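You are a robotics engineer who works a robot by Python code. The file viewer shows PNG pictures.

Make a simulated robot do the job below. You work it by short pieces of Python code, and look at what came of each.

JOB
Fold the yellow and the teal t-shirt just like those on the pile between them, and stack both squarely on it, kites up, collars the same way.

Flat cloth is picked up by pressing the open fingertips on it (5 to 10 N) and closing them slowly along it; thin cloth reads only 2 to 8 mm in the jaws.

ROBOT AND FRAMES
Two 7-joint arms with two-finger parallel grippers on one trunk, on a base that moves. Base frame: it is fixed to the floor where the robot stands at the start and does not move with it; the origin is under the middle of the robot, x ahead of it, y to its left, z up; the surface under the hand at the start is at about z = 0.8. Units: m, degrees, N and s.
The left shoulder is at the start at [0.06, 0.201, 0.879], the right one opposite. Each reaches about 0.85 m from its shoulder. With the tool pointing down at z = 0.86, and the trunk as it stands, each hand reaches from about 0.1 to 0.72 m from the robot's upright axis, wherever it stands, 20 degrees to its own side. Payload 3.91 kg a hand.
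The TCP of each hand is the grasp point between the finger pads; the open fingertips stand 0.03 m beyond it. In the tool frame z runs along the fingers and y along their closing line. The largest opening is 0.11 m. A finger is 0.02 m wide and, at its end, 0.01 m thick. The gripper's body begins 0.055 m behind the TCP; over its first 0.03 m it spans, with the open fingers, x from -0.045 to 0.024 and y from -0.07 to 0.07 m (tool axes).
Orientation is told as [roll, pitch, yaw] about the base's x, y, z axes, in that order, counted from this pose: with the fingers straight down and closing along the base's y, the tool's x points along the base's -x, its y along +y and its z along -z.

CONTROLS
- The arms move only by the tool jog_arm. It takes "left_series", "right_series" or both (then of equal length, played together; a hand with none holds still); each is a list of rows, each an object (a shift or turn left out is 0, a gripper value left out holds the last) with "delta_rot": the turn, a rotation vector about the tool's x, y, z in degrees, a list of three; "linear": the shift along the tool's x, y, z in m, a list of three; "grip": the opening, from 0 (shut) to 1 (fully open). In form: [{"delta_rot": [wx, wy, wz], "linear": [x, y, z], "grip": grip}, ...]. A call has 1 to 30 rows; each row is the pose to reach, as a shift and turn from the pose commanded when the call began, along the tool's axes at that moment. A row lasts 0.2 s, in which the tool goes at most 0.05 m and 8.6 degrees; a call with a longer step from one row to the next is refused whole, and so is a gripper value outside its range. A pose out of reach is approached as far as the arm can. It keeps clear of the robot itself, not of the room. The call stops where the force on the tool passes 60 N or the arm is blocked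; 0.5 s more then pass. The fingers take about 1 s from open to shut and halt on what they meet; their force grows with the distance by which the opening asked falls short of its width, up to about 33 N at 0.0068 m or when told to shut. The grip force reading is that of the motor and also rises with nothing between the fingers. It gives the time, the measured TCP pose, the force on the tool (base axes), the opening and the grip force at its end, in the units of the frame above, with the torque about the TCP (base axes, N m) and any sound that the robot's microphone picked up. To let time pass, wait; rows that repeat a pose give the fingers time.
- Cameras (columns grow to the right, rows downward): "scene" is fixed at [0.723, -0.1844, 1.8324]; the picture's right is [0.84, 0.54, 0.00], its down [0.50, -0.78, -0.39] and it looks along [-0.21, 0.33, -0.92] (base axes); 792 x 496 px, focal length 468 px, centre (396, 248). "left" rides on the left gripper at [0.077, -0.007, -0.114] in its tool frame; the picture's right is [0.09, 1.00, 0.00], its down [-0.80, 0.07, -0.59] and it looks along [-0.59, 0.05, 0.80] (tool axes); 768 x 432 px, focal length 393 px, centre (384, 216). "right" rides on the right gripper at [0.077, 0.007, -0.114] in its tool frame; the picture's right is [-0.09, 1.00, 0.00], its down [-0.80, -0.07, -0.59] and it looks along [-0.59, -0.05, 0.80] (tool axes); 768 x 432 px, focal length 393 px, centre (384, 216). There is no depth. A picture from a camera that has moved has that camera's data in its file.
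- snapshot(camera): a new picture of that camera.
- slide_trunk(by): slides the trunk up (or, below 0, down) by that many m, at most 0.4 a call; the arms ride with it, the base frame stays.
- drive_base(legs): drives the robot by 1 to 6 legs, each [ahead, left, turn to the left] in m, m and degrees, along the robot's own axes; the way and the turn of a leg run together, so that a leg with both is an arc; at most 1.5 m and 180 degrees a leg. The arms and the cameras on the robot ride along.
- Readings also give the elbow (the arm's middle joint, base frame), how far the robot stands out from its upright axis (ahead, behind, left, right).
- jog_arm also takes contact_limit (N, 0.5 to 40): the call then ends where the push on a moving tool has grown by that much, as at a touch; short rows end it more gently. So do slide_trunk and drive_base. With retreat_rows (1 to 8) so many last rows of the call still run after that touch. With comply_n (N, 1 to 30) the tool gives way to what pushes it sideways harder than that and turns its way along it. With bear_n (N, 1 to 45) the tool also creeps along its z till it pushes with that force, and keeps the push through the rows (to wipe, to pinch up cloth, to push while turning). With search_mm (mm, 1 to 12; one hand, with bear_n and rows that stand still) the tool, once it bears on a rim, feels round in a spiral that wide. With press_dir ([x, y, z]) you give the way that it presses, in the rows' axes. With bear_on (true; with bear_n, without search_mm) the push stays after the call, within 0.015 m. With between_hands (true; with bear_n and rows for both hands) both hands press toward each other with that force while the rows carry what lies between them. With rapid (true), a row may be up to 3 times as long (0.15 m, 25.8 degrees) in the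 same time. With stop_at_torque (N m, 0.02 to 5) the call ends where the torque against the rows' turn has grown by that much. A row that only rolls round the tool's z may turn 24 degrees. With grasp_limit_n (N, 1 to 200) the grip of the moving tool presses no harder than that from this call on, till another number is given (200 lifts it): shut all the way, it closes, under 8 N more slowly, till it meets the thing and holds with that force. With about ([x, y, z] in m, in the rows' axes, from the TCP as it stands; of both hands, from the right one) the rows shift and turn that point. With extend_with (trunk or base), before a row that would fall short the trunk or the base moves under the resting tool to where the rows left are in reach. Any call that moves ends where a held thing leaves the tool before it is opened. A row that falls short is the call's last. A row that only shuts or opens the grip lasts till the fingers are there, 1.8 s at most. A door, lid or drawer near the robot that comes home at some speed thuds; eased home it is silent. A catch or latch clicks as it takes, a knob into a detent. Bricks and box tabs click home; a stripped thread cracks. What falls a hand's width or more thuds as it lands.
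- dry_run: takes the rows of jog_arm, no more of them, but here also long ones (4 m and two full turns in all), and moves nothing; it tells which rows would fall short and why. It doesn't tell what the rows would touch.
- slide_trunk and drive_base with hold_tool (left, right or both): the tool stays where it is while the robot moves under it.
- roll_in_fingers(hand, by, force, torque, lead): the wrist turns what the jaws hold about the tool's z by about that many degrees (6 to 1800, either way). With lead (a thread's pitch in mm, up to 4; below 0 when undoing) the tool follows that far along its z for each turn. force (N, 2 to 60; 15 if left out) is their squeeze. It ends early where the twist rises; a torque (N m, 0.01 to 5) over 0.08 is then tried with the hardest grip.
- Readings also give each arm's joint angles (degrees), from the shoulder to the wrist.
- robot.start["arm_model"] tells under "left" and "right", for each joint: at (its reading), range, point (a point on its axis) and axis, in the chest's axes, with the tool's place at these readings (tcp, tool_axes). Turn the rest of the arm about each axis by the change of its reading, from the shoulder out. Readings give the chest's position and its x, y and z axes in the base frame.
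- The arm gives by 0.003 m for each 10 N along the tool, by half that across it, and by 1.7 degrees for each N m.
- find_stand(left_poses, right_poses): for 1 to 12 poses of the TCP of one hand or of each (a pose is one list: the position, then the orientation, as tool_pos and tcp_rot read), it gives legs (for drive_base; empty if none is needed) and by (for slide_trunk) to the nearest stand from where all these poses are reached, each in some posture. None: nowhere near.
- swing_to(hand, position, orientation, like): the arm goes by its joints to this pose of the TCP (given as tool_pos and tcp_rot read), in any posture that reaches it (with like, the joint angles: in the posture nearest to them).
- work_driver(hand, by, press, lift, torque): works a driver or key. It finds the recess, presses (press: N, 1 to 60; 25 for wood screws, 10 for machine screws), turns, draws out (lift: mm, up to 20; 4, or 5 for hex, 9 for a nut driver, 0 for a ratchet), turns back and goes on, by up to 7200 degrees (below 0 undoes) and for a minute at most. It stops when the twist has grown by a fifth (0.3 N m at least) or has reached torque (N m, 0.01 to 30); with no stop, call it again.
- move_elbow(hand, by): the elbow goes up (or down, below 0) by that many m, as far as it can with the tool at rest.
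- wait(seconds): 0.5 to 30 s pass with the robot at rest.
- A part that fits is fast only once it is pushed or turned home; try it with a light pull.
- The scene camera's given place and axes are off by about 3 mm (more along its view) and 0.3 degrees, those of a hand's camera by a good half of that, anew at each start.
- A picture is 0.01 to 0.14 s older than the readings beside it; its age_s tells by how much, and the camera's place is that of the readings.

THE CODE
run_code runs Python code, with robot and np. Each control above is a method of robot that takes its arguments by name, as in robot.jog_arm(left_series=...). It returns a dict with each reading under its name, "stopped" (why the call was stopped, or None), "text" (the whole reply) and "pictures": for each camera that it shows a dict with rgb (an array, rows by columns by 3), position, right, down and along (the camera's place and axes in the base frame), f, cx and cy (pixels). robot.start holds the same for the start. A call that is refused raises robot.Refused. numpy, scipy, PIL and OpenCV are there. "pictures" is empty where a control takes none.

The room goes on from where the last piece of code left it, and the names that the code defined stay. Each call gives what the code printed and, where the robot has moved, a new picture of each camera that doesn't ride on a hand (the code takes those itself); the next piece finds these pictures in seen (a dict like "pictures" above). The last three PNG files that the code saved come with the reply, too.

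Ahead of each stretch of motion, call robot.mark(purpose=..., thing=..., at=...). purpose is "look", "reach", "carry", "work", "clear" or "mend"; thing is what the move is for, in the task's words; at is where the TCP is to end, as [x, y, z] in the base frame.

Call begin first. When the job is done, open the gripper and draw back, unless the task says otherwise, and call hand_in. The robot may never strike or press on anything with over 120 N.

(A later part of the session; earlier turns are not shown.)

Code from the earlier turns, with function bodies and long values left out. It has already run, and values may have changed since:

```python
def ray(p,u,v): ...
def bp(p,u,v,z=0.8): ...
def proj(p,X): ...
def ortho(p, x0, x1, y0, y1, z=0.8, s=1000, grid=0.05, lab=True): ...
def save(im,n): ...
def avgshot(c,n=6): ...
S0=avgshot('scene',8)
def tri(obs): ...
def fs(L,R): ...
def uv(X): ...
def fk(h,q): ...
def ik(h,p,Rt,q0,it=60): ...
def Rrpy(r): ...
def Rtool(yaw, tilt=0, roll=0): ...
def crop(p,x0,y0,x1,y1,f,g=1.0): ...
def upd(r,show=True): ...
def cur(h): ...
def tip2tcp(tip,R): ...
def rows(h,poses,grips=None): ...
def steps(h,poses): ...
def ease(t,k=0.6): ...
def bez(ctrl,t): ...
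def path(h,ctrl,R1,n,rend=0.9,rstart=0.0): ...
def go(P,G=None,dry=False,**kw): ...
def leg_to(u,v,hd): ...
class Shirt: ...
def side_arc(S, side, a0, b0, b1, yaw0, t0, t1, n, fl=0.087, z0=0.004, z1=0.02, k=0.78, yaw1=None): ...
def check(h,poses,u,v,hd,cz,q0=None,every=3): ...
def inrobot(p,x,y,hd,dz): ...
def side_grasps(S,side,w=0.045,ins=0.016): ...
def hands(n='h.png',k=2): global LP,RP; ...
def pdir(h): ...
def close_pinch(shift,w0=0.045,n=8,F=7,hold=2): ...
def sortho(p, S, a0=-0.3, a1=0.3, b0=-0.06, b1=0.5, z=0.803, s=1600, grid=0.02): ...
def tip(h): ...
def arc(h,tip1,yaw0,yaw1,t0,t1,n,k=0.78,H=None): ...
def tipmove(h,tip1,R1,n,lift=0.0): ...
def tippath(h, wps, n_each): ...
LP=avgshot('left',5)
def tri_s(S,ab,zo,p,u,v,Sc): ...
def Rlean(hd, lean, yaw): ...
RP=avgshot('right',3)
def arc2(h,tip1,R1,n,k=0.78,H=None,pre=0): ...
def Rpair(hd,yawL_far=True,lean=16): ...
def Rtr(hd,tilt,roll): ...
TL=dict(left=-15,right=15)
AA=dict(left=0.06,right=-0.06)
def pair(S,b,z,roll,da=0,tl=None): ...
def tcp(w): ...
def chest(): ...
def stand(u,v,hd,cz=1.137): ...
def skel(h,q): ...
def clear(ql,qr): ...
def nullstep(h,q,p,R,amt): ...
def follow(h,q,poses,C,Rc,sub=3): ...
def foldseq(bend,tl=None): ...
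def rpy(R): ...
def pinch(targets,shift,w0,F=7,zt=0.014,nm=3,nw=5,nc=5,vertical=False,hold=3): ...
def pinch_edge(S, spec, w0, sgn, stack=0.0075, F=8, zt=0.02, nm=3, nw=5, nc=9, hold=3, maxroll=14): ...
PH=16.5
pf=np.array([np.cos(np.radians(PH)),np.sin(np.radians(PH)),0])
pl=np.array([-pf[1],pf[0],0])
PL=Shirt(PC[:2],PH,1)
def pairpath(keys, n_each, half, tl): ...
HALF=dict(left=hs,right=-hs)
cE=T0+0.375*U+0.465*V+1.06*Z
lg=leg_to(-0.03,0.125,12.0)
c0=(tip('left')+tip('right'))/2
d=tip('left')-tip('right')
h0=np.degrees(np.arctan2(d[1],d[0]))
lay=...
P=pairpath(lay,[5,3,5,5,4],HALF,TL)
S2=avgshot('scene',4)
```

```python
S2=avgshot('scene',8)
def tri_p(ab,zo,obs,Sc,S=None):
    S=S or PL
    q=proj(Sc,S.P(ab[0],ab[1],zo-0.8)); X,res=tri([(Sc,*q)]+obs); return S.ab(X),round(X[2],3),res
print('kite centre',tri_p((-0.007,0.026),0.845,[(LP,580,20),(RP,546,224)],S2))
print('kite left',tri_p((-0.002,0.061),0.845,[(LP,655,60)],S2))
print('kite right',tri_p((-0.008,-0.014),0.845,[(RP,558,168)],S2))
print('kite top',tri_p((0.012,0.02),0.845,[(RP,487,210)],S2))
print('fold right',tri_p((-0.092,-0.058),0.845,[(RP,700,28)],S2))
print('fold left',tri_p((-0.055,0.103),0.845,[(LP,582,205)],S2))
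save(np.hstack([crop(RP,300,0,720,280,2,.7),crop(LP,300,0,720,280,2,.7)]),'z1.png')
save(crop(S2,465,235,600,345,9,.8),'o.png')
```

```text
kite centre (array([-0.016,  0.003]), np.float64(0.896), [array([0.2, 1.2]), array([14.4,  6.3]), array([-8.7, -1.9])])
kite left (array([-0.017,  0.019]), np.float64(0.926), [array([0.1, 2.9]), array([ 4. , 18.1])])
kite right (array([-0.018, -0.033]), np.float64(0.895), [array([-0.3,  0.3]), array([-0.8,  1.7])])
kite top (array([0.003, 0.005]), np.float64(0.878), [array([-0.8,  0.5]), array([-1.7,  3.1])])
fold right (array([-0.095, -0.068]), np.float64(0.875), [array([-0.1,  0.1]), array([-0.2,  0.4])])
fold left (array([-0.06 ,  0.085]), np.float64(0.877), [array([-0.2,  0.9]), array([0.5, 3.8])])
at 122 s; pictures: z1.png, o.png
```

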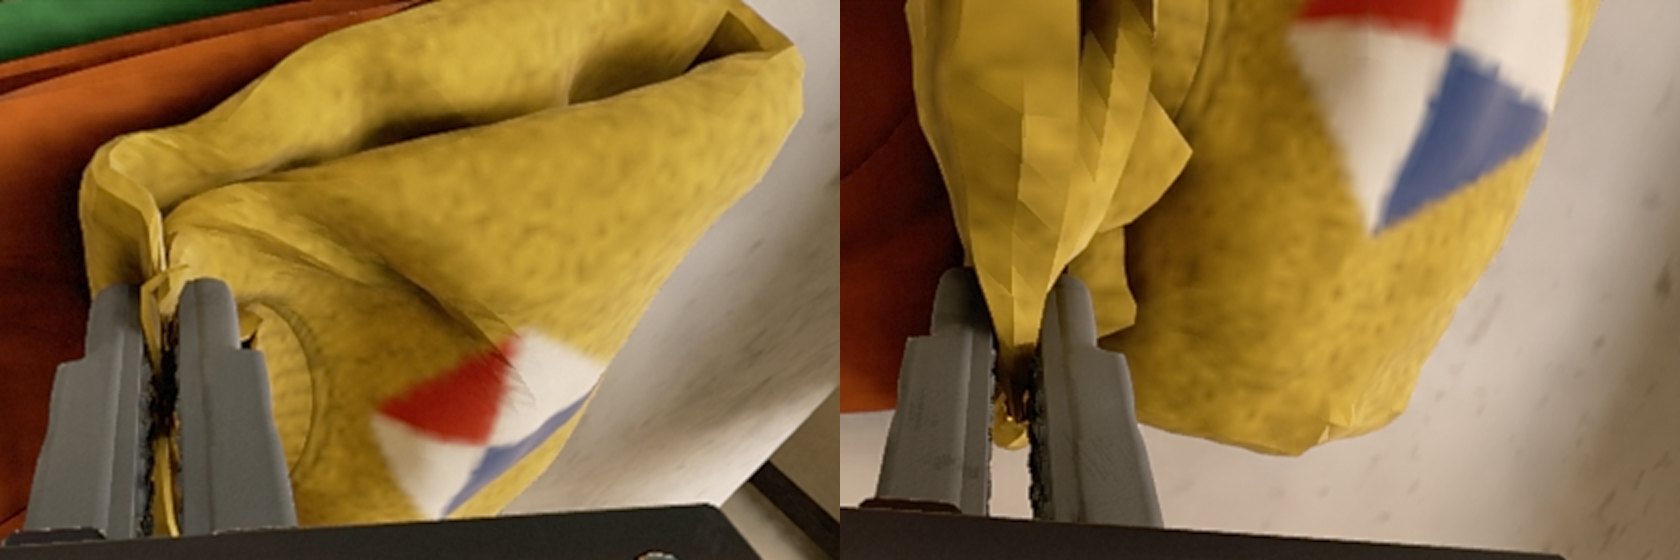

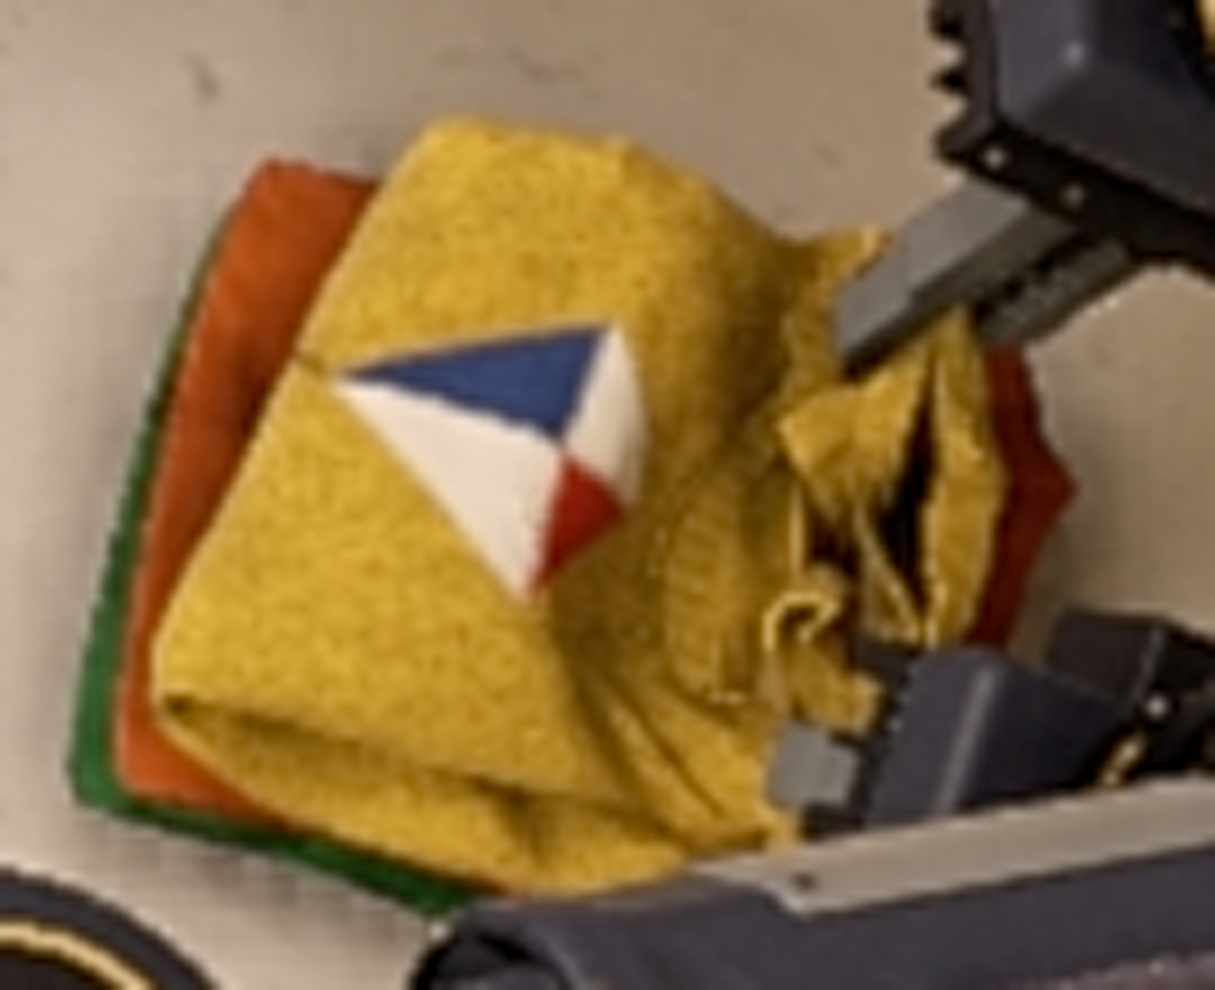

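```python
c0=(tip('left')+tip('right'))/2
lay=[(c0,PH+90,20),(PL.P(0.02,0.004,0.14),PH+90,14),(PL.P(-0.06,0.004,0.207),PH+90,5),(PL.P(-0.112,0.003,0.212),PH+90,0),(PL.P(-0.114,0.003,0.192),PH+91,3),
     (PL.P(-0.06,0.003,0.165),PH+93,12),(PL.P(0.005,0.003,0.108),PH+96,22),(PL.P(0.028,0.003,0.068),PH+97,28)]
P=pairpath(lay,[4,5,4,3,4,5,4],HALF,TL)
r=go(P,dry=True)
print({h:uv(P[h][-1][0]-0.205*P[h][-1][1][:,2]) for h in P})
if 'every row' in r['text']:
    robot.mark(purpose='mend',thing='folded yellow t-shirt, lay it square on the pile',at=P['left'][-1][0].tolist())
    r=go(P); hands(k=3); S2=avgshot('scene',5); save(crop(S2,465,235,600,345,8,.8),'o.png')
    save(np.hstack([sortho(p_,PL,-0.15,0.17,-0.14,0.14,z=0.86,s=2200) for p_ in (S2,LP,RP)]),'o2.png')
```

```text
{'left': [0.024, 2.591], 'right': [0.024, 2.591]}
every row is in reach
{'left': array([0.578, 0.313]), 'right': array([0.642, 0.09 ])}
t 132.4 stopped: None
  left [0.819, 0.3009, 0.8934] [29.1, 13.0, 120.7] F [-0.3, -0.1, 0.2] w 0.0066 gf 9.3 q [-12.7, 72.0, -18.0, 58.7, 20.7, 75.6, 103.0]
  right [0.8706, 0.1842, 0.894] [29.1, -13.1, 106.3] F [-0.3, 0.4, 0.0] w 0.0046 gf 33.1 q [5.9, 88.0, 49.4, 35.9, -50.7, 100.2, -70.1]
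  base [0.3052, 0.1255, 12.0] chest z 1.1367 ["left joints allow a turn about the tool's z of: [310.0, -80.0]", "right joints allow a turn about the tool's z of: [250.0, -100.0]"]
at 133 s; pictures: scene, h.png, o.png, o2.png
```

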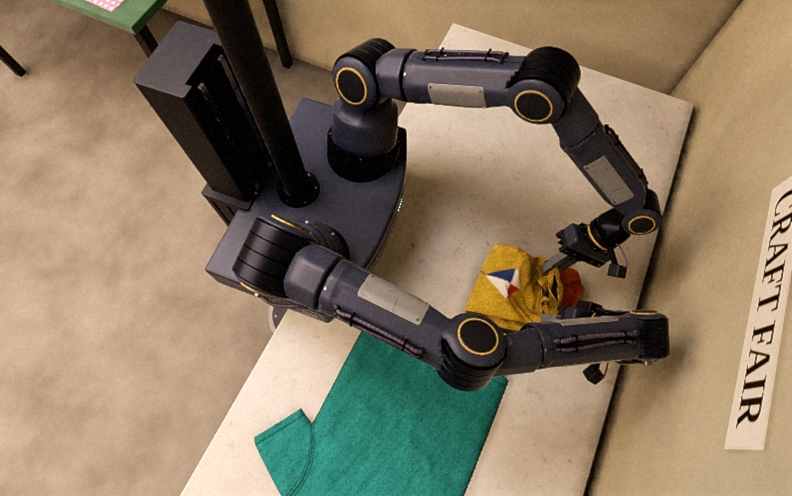

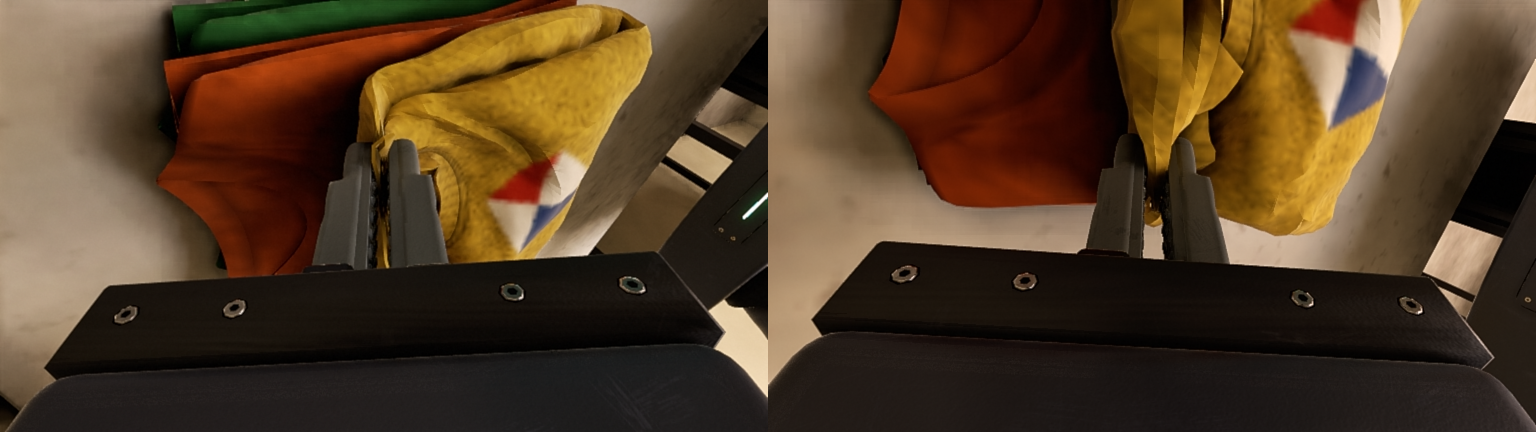

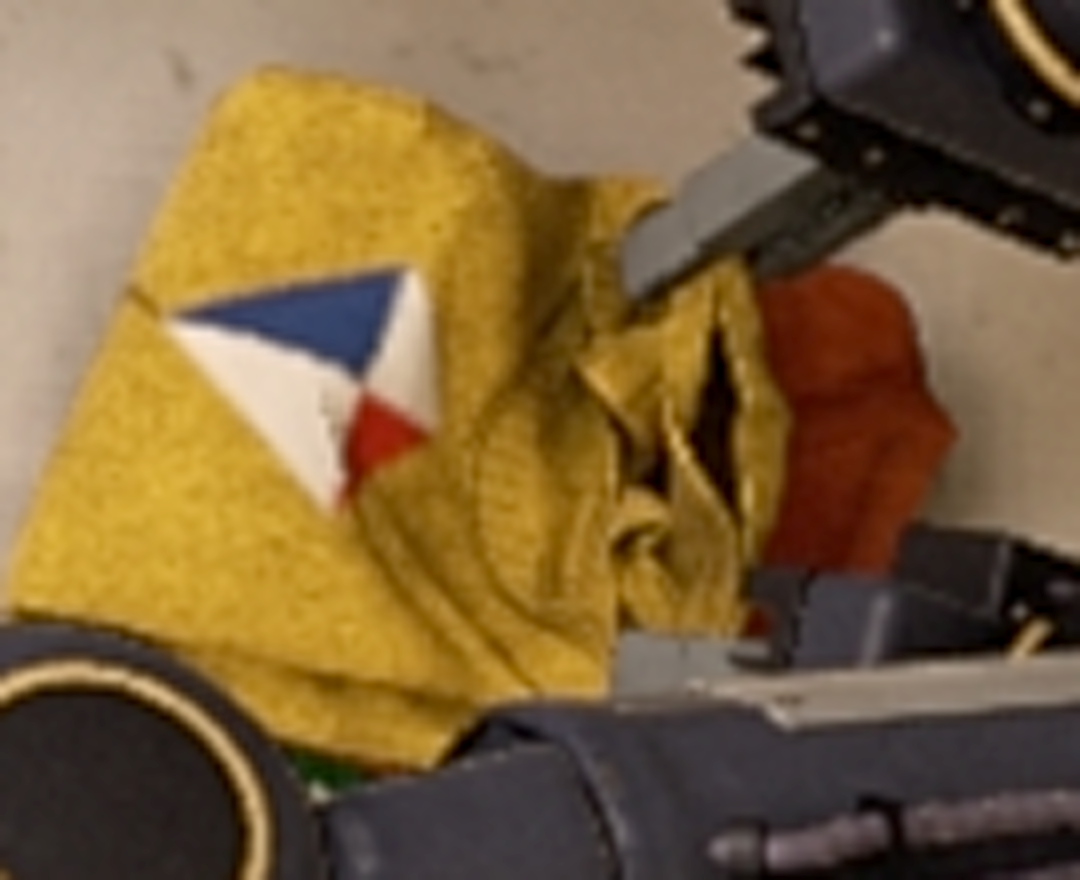

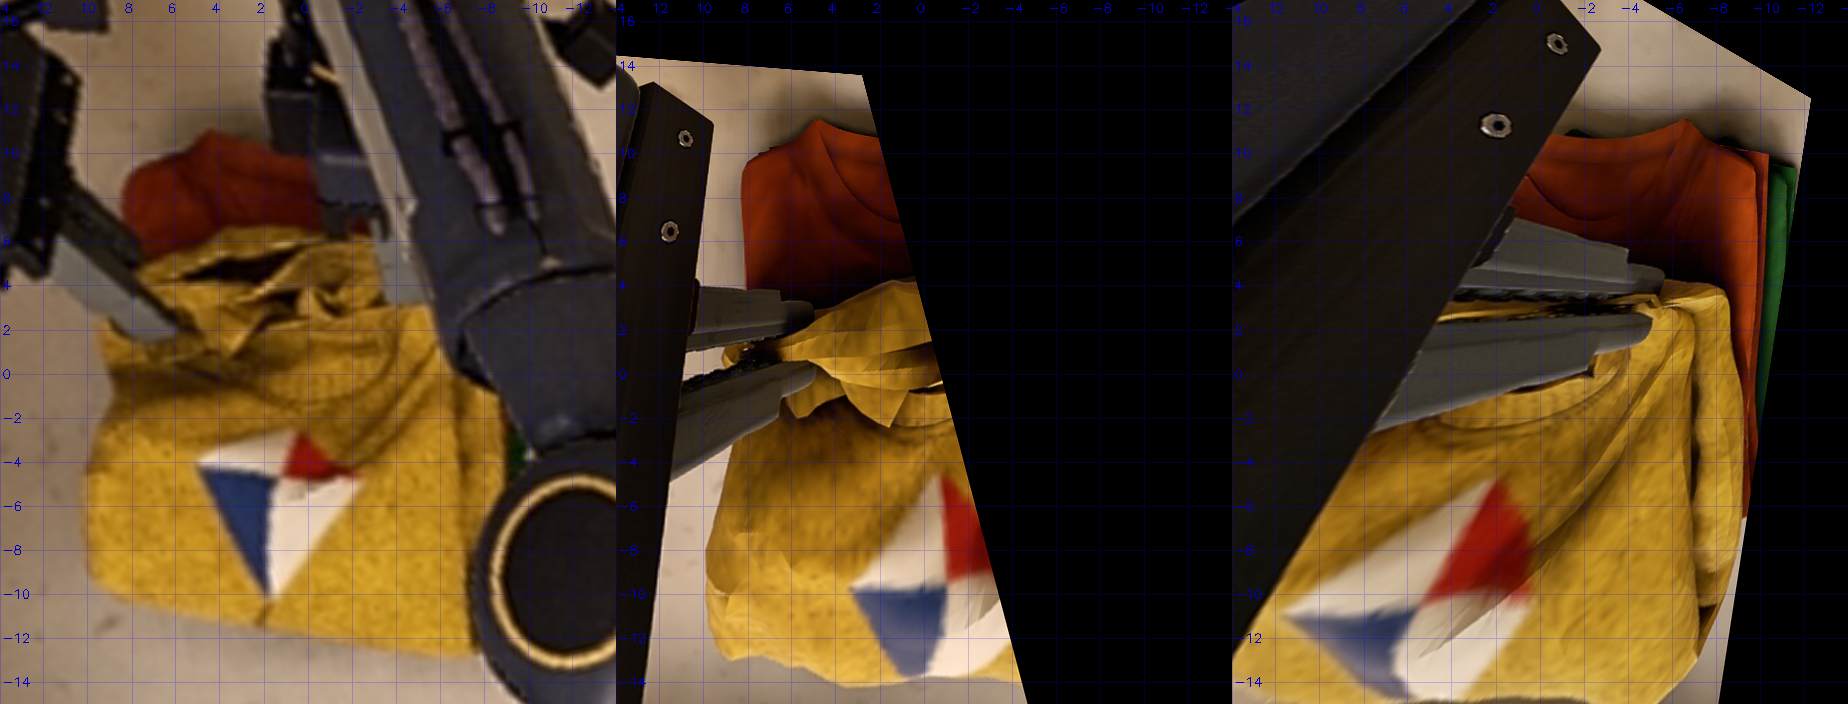

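```python
print({h:(PL.ab(tip(h)),tip(h)[2].round(3)) for h in AA})
BL=dict(left=0.058,right=-0.052); A1=dict(left=0.031,right=0.053)
def Rp(h,roll,hd=PH+90): return Rtr(hd,TL[h],roll)
P={h:tippath(h,[(PL.P(A1[h],BL[h],0.066),Rp(h,21,PH+95)),(PL.P(A1[h]+0.002,BL[h],0.064),Rp(h,12,PH+93)),(PL.P(0.07,BL[h],0.060),Rp(h,2)),(PL.P(0.125,BL[h],0.058),Rp(h,0)),(PL.P(0.125,BL[h]*1.3,0.12),Rp(h,0))],[3,3,4,5,4]) for h in AA}
G={h:[None]*3+[0.024]*16 for h in P}
r=go(P,G,dry=True)
print({h:max(uv(q[0]-0.205*q[1][:,2])[0] for q in P[h]) for h in P})
if 'every row' in r['text']:
    robot.mark(purpose='clear',thing='folded yellow t-shirt on the pile',at=P['left'][-1][0].tolist())
    r=go(P,G); hands(k=3); S2=avgshot('scene',5); save(crop(S2,465,235,600,345,8,.8),'o.png')
    save(np.hstack([sortho(p_,PL,-0.15,0.17,-0.14,0.14,z=0.86,s=2200) for p_ in (S2,LP,RP)]),'o2.png')
```

```text
{'left': (array([0.021, 0.059]), np.float64(0.868)), 'right': (array([ 0.035, -0.052]), np.float64(0.868))}
{'left': [0.023, 3.073], 'right': [0.023, 3.073]}
every row is in reach
{'left': np.float64(0.586), 'right': np.float64(0.643)}
t 137.7 stopped: None
  left [0.9024, 0.3403, 0.9499] [-0.1, 15.2, 106.5] F [0.0, 0.0, 0.1] w 0.0236 gf 0.1 q [-16.0, 64.3, -20.4, 59.1, 15.7, 58.2, 92.9]
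  right [0.9466, 0.1895, 0.9493] [0.0, -14.9, 106.7] F [0.2, 0.3, -0.4] w 0.0236 gf 0.0 q [11.9, 76.7, 53.9, 50.6, -59.6, 76.3, -64.5]
  base [0.3052, 0.1255, 12.0] chest z 1.1371 ["left joints allow a turn about the tool's z of: [300.0, -90.0]", "right joints allow a turn about the tool's z of: [250.0, -110.0]"]
at 138 s; pictures: scene, h.png, o.png, o2.png
```

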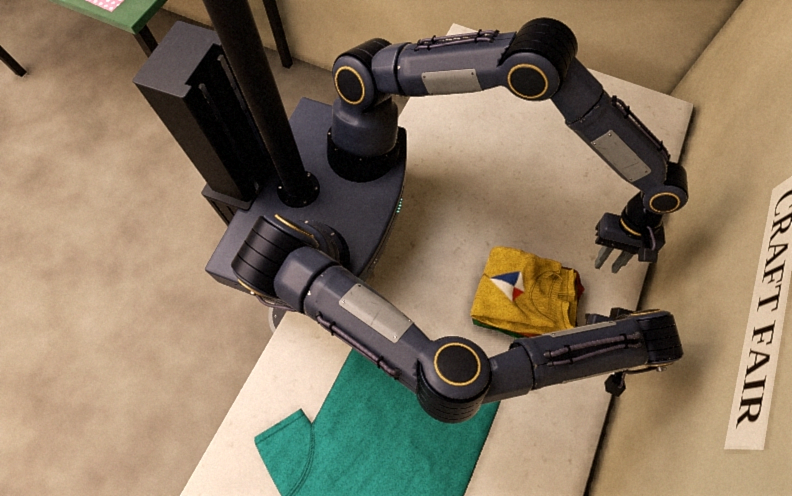

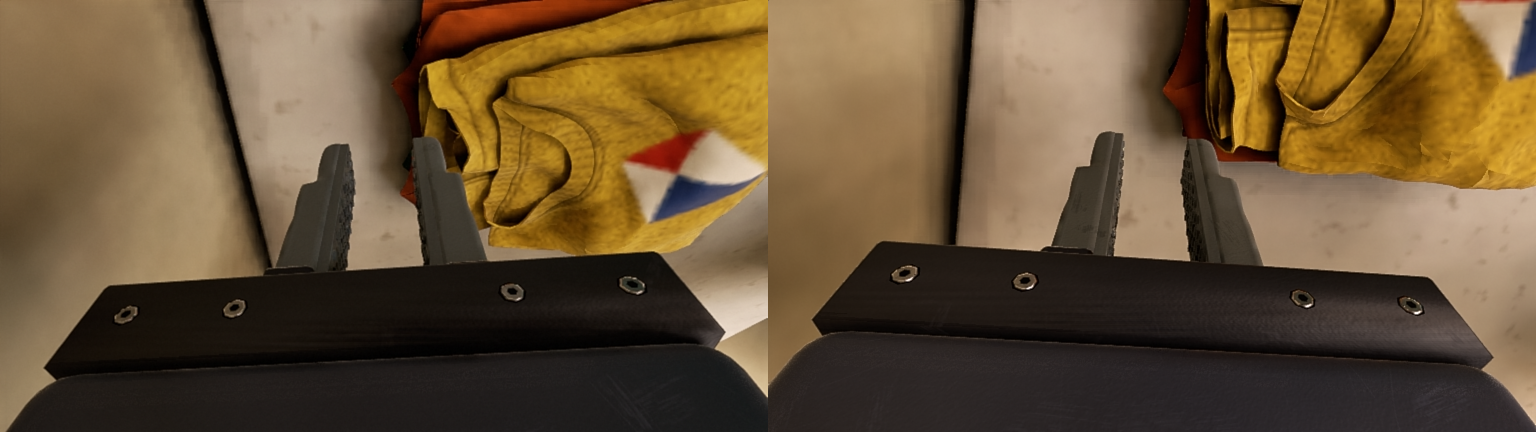

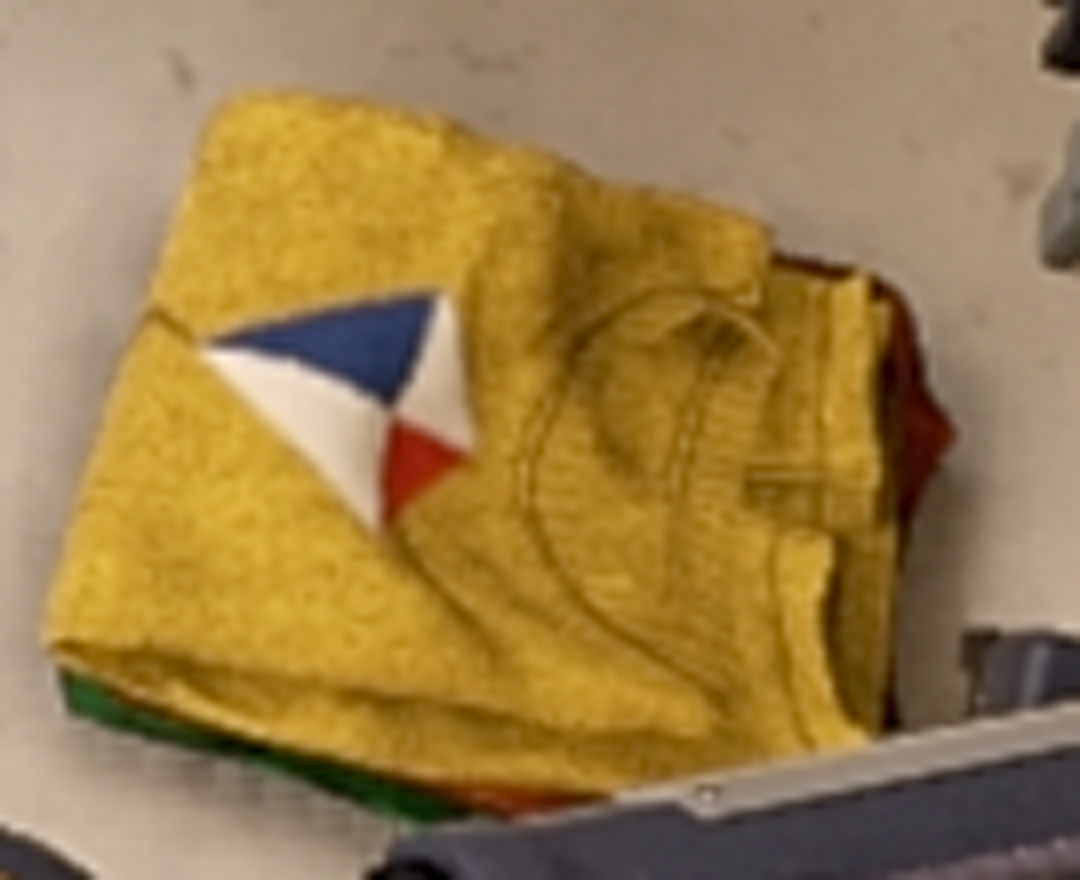

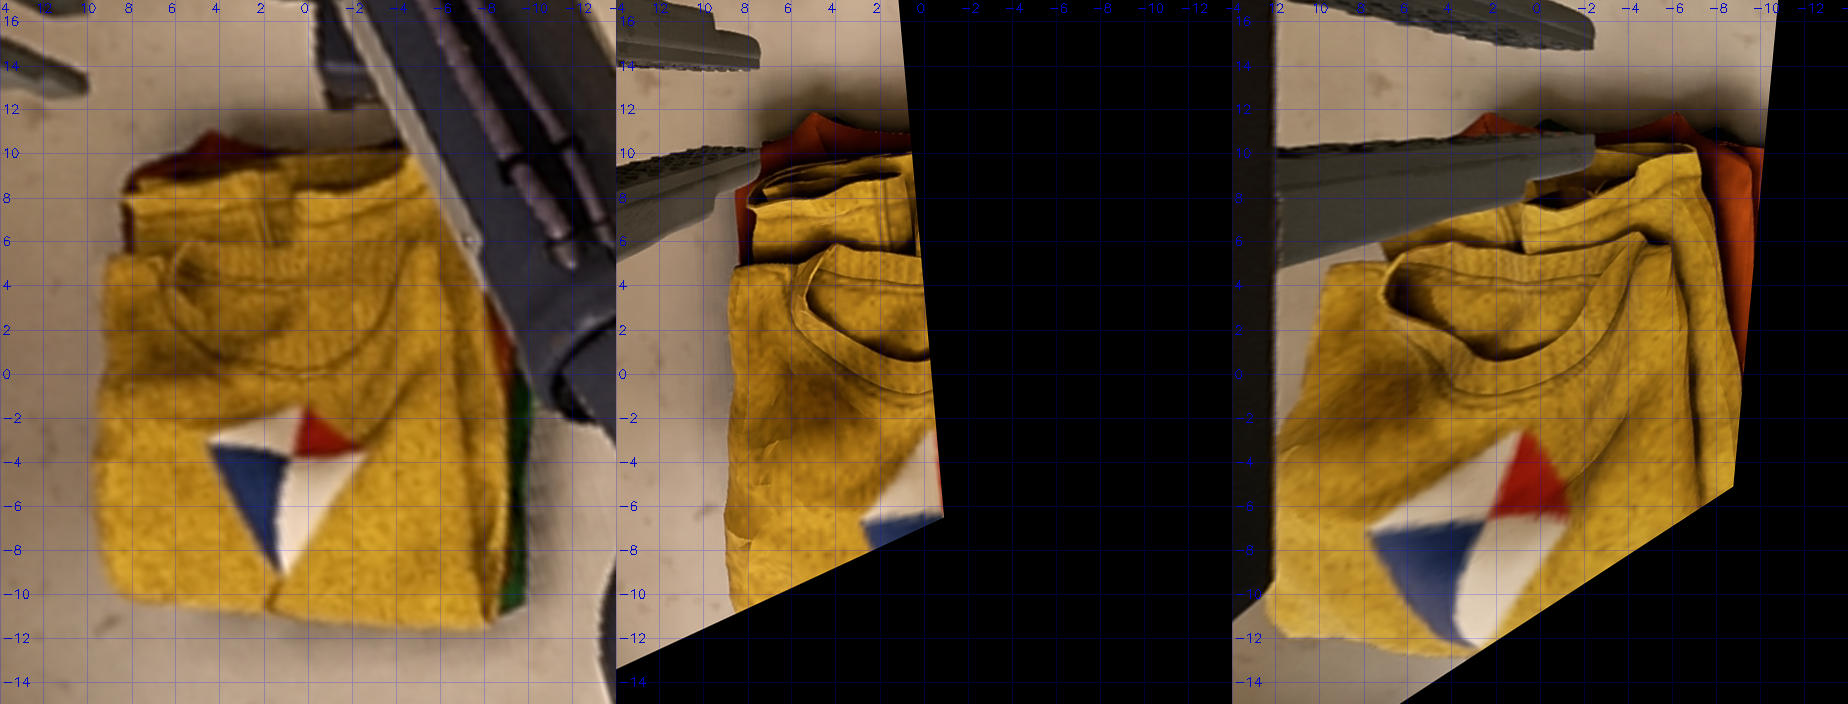

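```python
BS=dict(left=0.064,right=-0.046)
P={h:tippath(h,[(PL.P(0.06,BS[h]*1.1,0.105),Rp(h,0)),(PL.P(0.024,BS[h],0.07),Rp(h,0))],[4,4]) for h in AA}
robot.mark(purpose='work',thing='yellow t-shirt, smooth the top half forward',at=PL.P(0.08,0.058,0.078).tolist())
r=go(P)
P={h:tipmove(h,PL.P(0.024,BS[h],0.045),Rp(h,0),6) for h in AA}
r=go(P,contact_limit=1.5)
print({h:(PL.ab(tip(h)),tip(h)[2].round(4)) for h in AA})
hands(k=2)
```

```text
t 139.9 stopped: None
  left [0.8083, 0.3023, 0.8993] [-0.1, 14.7, 106.5] F [0.0, -0.2, 0.1] w 0.0236 gf 0.0 q [-20.4, 58.1, -18.8, 87.1, 17.4, 37.1, 90.5]
  right [0.8438, 0.1814, 0.8986] [0.0, -14.9, 106.2] F [0.2, 0.2, -0.3] w 0.0236 gf 0.0 q [20.8, 71.5, 50.2, 82.1, -64.8, 60.5, -46.6]
  base [0.3052, 0.1255, 12.0] chest z 1.1366 ["left joints allow a turn about the tool's z of: [320.0, -110.0]", "right joints allow a turn about the tool's z of: [290.0, -130.0]"]
t 141.7 stopped: stopped in row 5 (right hand): the force on the tool changed by as much as was asked; the commanded pose now lies on the row's line, as far along as the tool got
  left [0.809, 0.3015, 0.8831] [0.0, 14.9, 106.5] F [-0.2, 0.1, 0.9] w 0.0236 gf 0.0 q [-19.3, 60.2, -18.1, 86.4, 17.8, 35.6, 89.7]
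  right [0.8439, 0.181, 0.8841] [-0.3, -15.2, 106.8] F [-0.2, 0.6, 1.1] w 0.0236 gf 0.0 q [21.1, 72.8, 49.1, 81.9, -65.5, 58.8, -47.4]
  base [0.3052, 0.1255, 12.0] chest z 1.1365 ["left joints allow a turn about the tool's z of: [320.0, -110.0]", "right joints allow a turn about the tool's z of: [290.0, -120.0]", "stopped in row 5 (right hand): the force on the tool changed by as much as was asked; the commanded pose now lies on the row's line, as far along as the tool got"]
{'left': (array([0.024, 0.064]), np.float64(0.8541)), 'right': (array([ 0.024, -0.046]), np.float64(0.8551))}
at 142 s; pictures: scene, h.png
```

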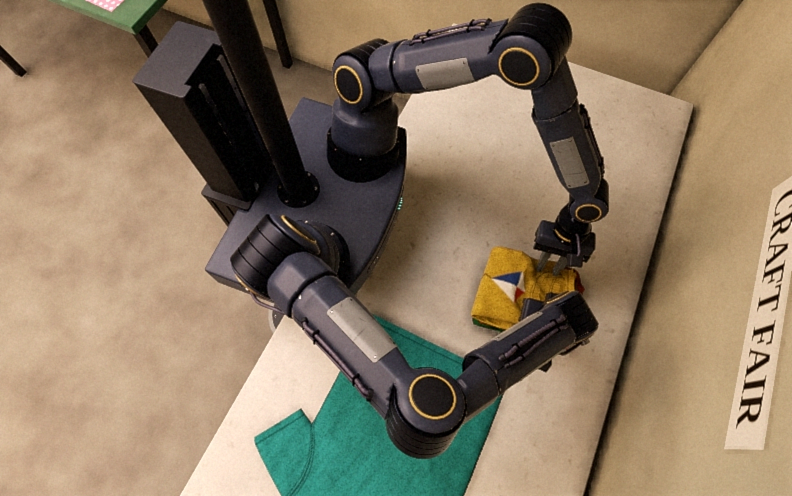

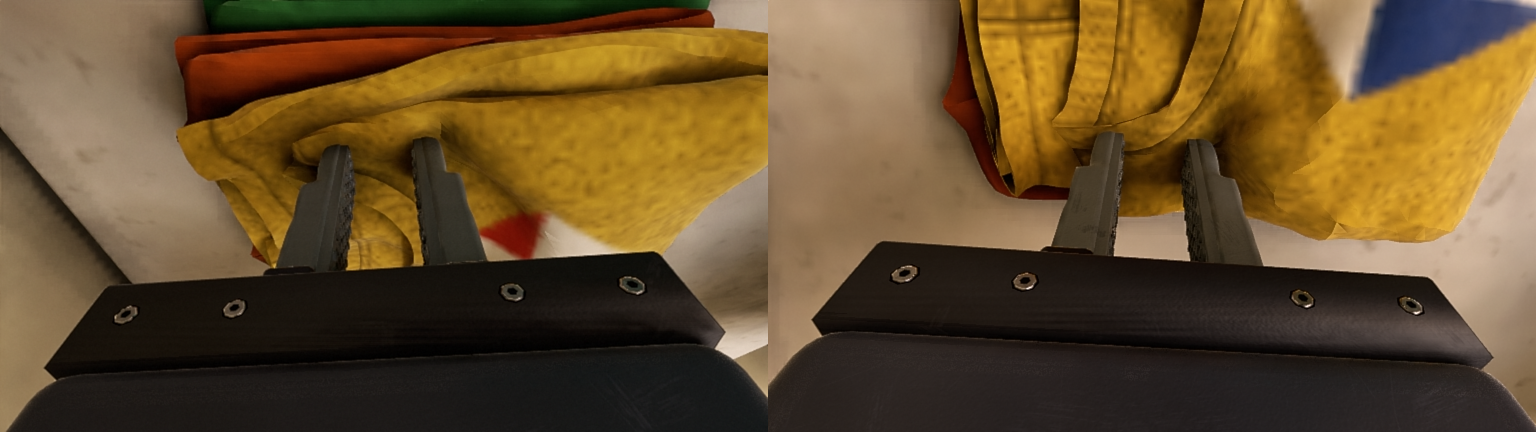

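```python
P=dict(left=tipmove('left',PL.P(0.069,0.060,0.0505),Rp('left',0),7),right=tipmove('right',PL.P(0.067,-0.056,0.051),Rp('right',0),7))
r=go(P); hands(k=3); S2=avgshot('scene',5); save(crop(S2,465,235,600,345,8,.8),'o.png')
save(np.hstack([sortho(p_,PL,-0.15,0.17,-0.14,0.14,z=0.852,s=2200) for p_ in (S2,LP,RP)]),'o2.png')
```

```text
t 143.5 stopped: None
  left [0.853, 0.3107, 0.8807] [0.2, 14.9, 106.6] F [-1.7, -0.4, 2.3] w 0.024 gf 0.2 q [-17.5, 65.4, -18.8, 74.0, 17.4, 42.9, 90.8]
  right [0.8883, 0.1842, 0.8815] [0.4, -15.0, 106.2] F [-2.7, -0.1, 4.5] w 0.0238 gf 0.1 q [18.2, 76.7, 49.2, 68.9, -62.6, 63.6, -55.3]
  base [0.3052, 0.1255, 12.0] chest z 1.1366 ["left joints allow a turn about the tool's z of: [310.0, -100.0]", "right joints allow a turn about the tool's z of: [290.0, -120.0]"]
at 147 s; pictures: scene, h.png, o.png, o2.png
```

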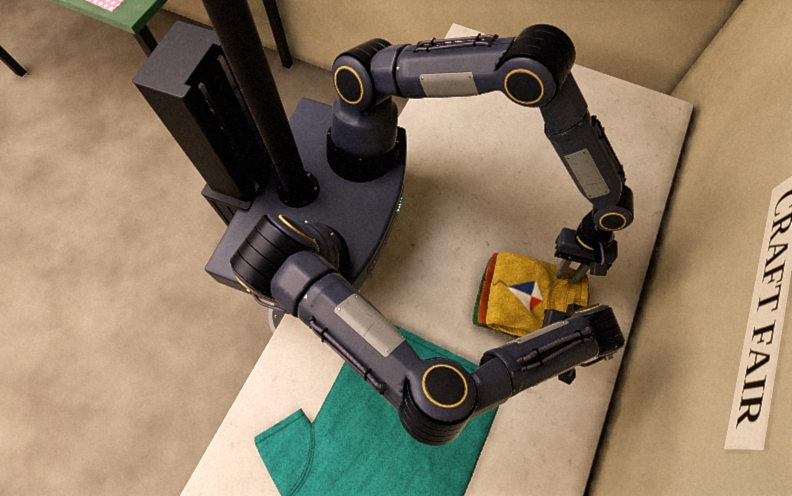

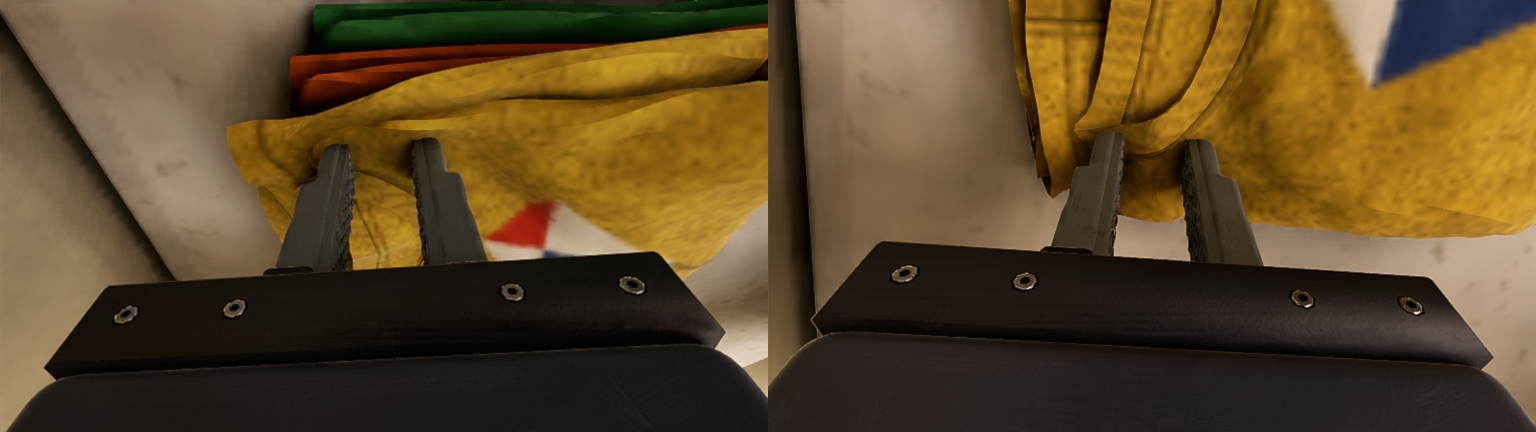

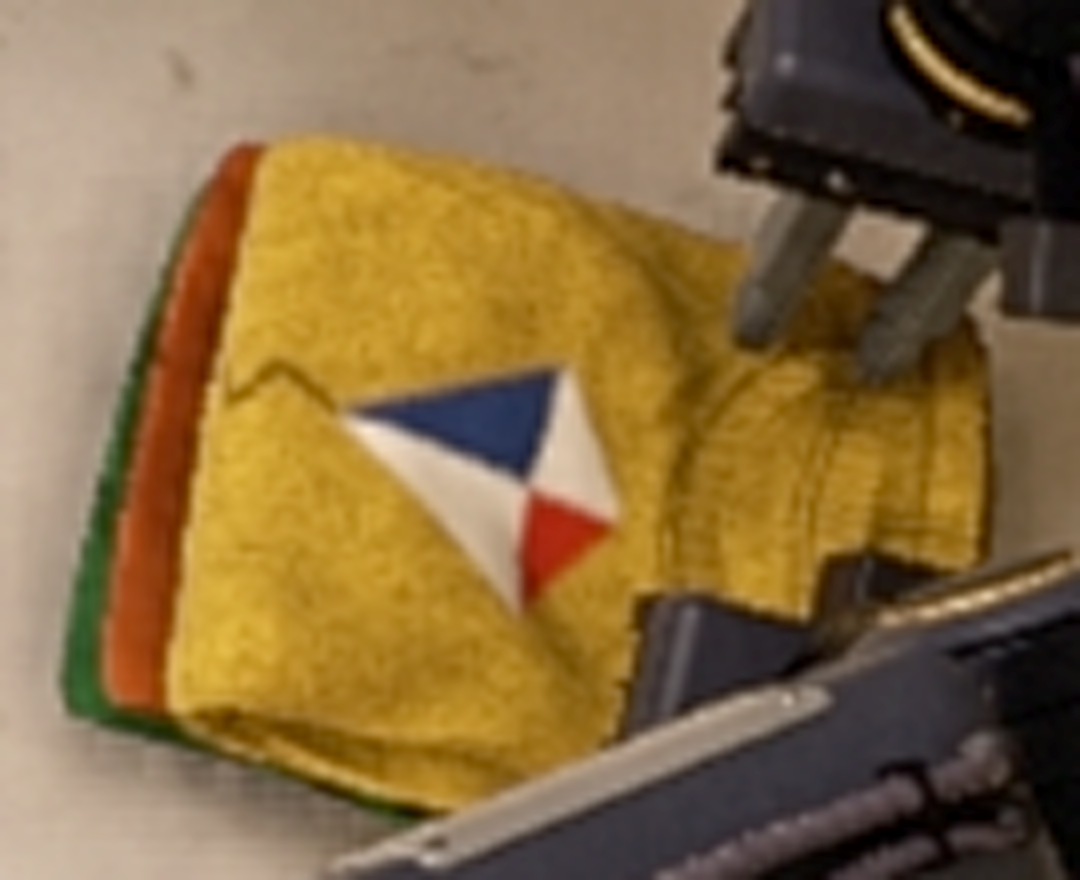

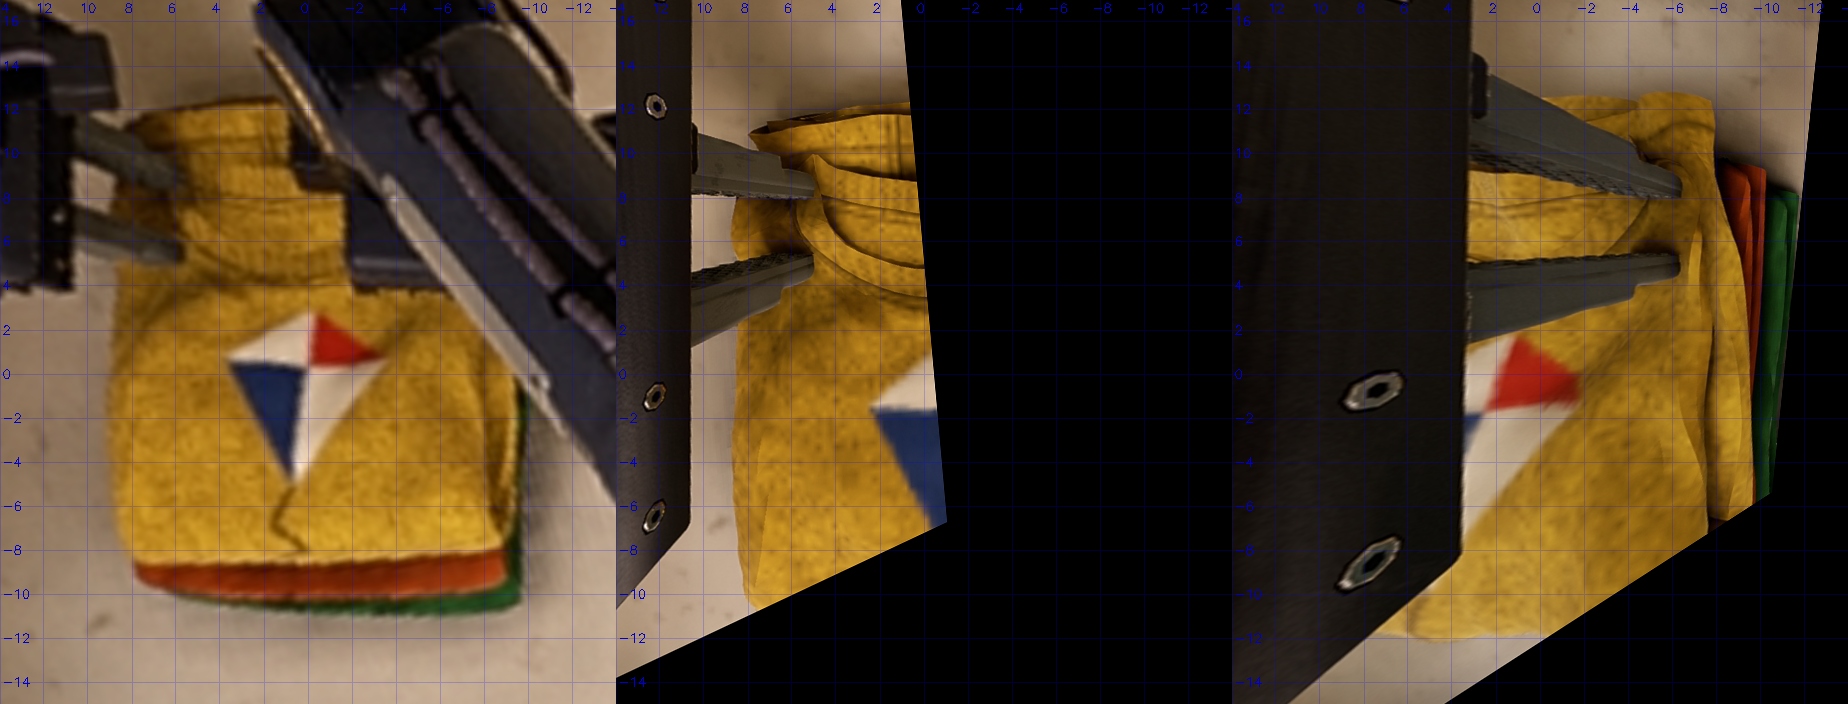

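```python
robot.mark(purpose='mend',thing='yellow t-shirt, square it on the pile',at=PL.P(0.046,0.06,0.083).tolist())
P=dict(left=tippath('left',[(PL.P(0.049,0.060,0.051),Rp('left',0)),(PL.P(0.049,0.060,0.0545),Rp('left',0))],[4,2]),
       right=tippath('right',[(PL.P(0.044,-0.056,0.052),Rp('right',0)),(PL.P(0.044,-0.056,0.056),Rp('right',0))],[4,2]))
r=go(P); print({h:(PL.ab(tip(h)),tip(h)[2].round(4)) for h in AA})
def pileview(z=0.852):
    global S2
    hands(k=2); S2=avgshot('scene',4)
    save(np.hstack([sortho(p_,PL,-0.15,0.17,-0.14,0.14,z=z,s=2200) for p_ in (S2,LP,RP)]),'o2.png')
pileview()
```

```text
t 149.2 stopped: None
  left [0.8333, 0.305, 0.8829] [0.0, 15.3, 106.5] F [0.5, 0.2, 0.3] w 0.0236 gf 0.1 q [-18.2, 62.7, -18.2, 80.1, 17.9, 39.3, 90.0]
  right [0.8676, 0.1772, 0.8832] [-0.1, -15.0, 106.3] F [1.0, 0.7, 1.2] w 0.0236 gf 0.1 q [20.1, 73.8, 48.4, 76.2, -63.4, 60.5, -51.7]
  base [0.3052, 0.1255, 12.0] chest z 1.1365 ["left joints allow a turn about the tool's z of: [310.0, -100.0]", "right joints allow a turn about the tool's z of: [290.0, -120.0]"]
{'left': (array([0.049, 0.06 ]), np.float64(0.854)), 'right': (array([ 0.045, -0.057]), np.float64(0.8542))}
at 150 s; pictures: scene, h.png, o2.png
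```

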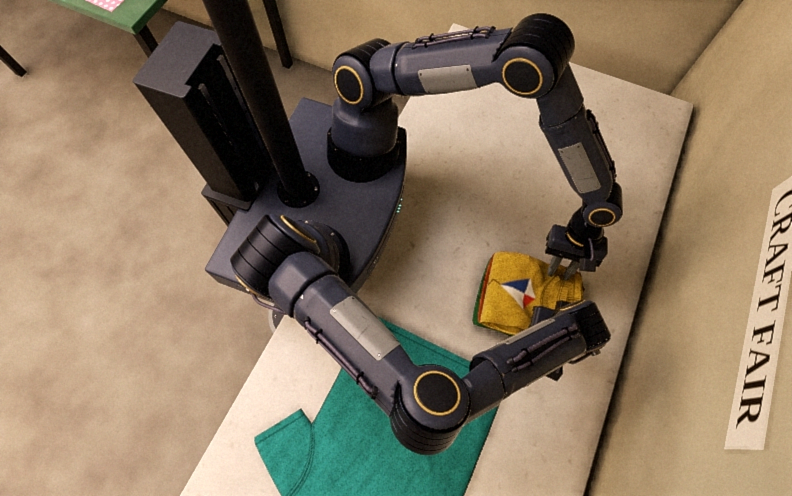

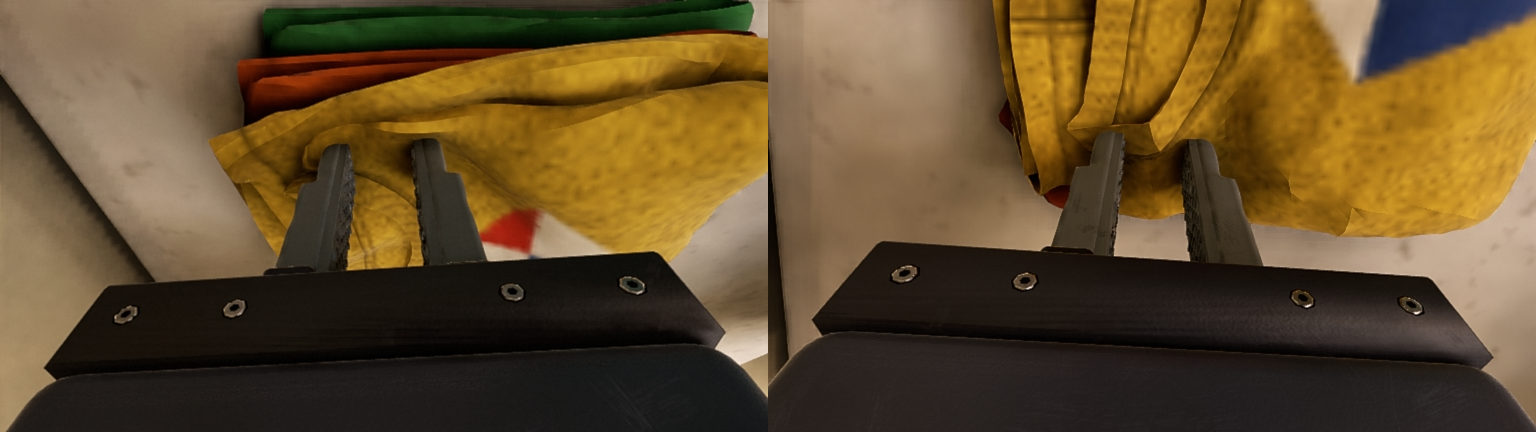

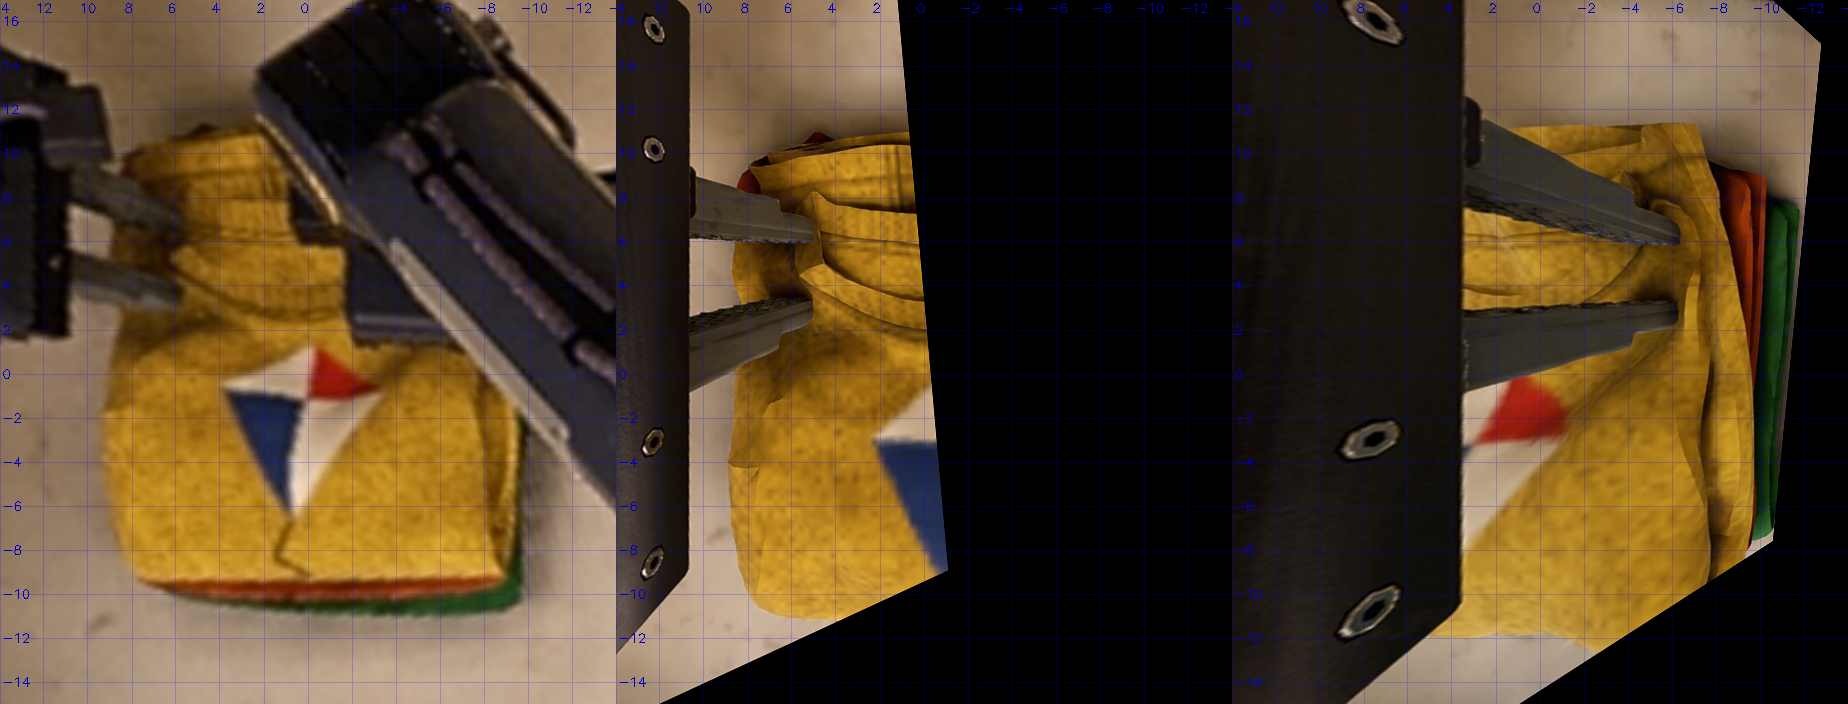

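```python
P=dict(left=tippath('left',[(PL.P(0.051,0.060,0.0548),Rp('left',0)),(PL.P(0.072,0.060,0.0542),Rp('left',0))],[1,5]),
       right=tippath('right',[(PL.P(0.047,-0.057,0.0565),Rp('right',0)),(PL.P(0.068,-0.061,0.056),Rp('right',0))],[1,5]))
r=go(P); print({h:(PL.ab(tip(h)),tip(h)[2].round(4)) for h in AA}); pileview()
```

```text
t 151.6 stopped: None
  left [0.8557, 0.3112, 0.883] [-0.2, 14.7, 106.5] F [-0.6, -0.6, 0.6] w 0.0238 gf 0.1 q [-17.8, 65.2, -19.1, 73.8, 17.4, 43.0, 91.0]
  right [0.8893, 0.1799, 0.8849] [0.0, -15.0, 106.9] F [-0.2, 0.0, 0.2] w 0.0236 gf 0.1 q [18.9, 76.0, 49.8, 69.7, -62.8, 63.8, -55.8]
  base [0.3052, 0.1255, 12.0] chest z 1.1362 ["left joints allow a turn about the tool's z of: [310.0, -100.0]", "right joints allow a turn about the tool's z of: [290.0, -120.0]"]
{'left': (array([0.072, 0.06 ]), np.float64(0.854)), 'right': (array([ 0.067, -0.06 ]), np.float64(0.8559))}
at 155 s; pictures: scene, h.png, o2.png
```

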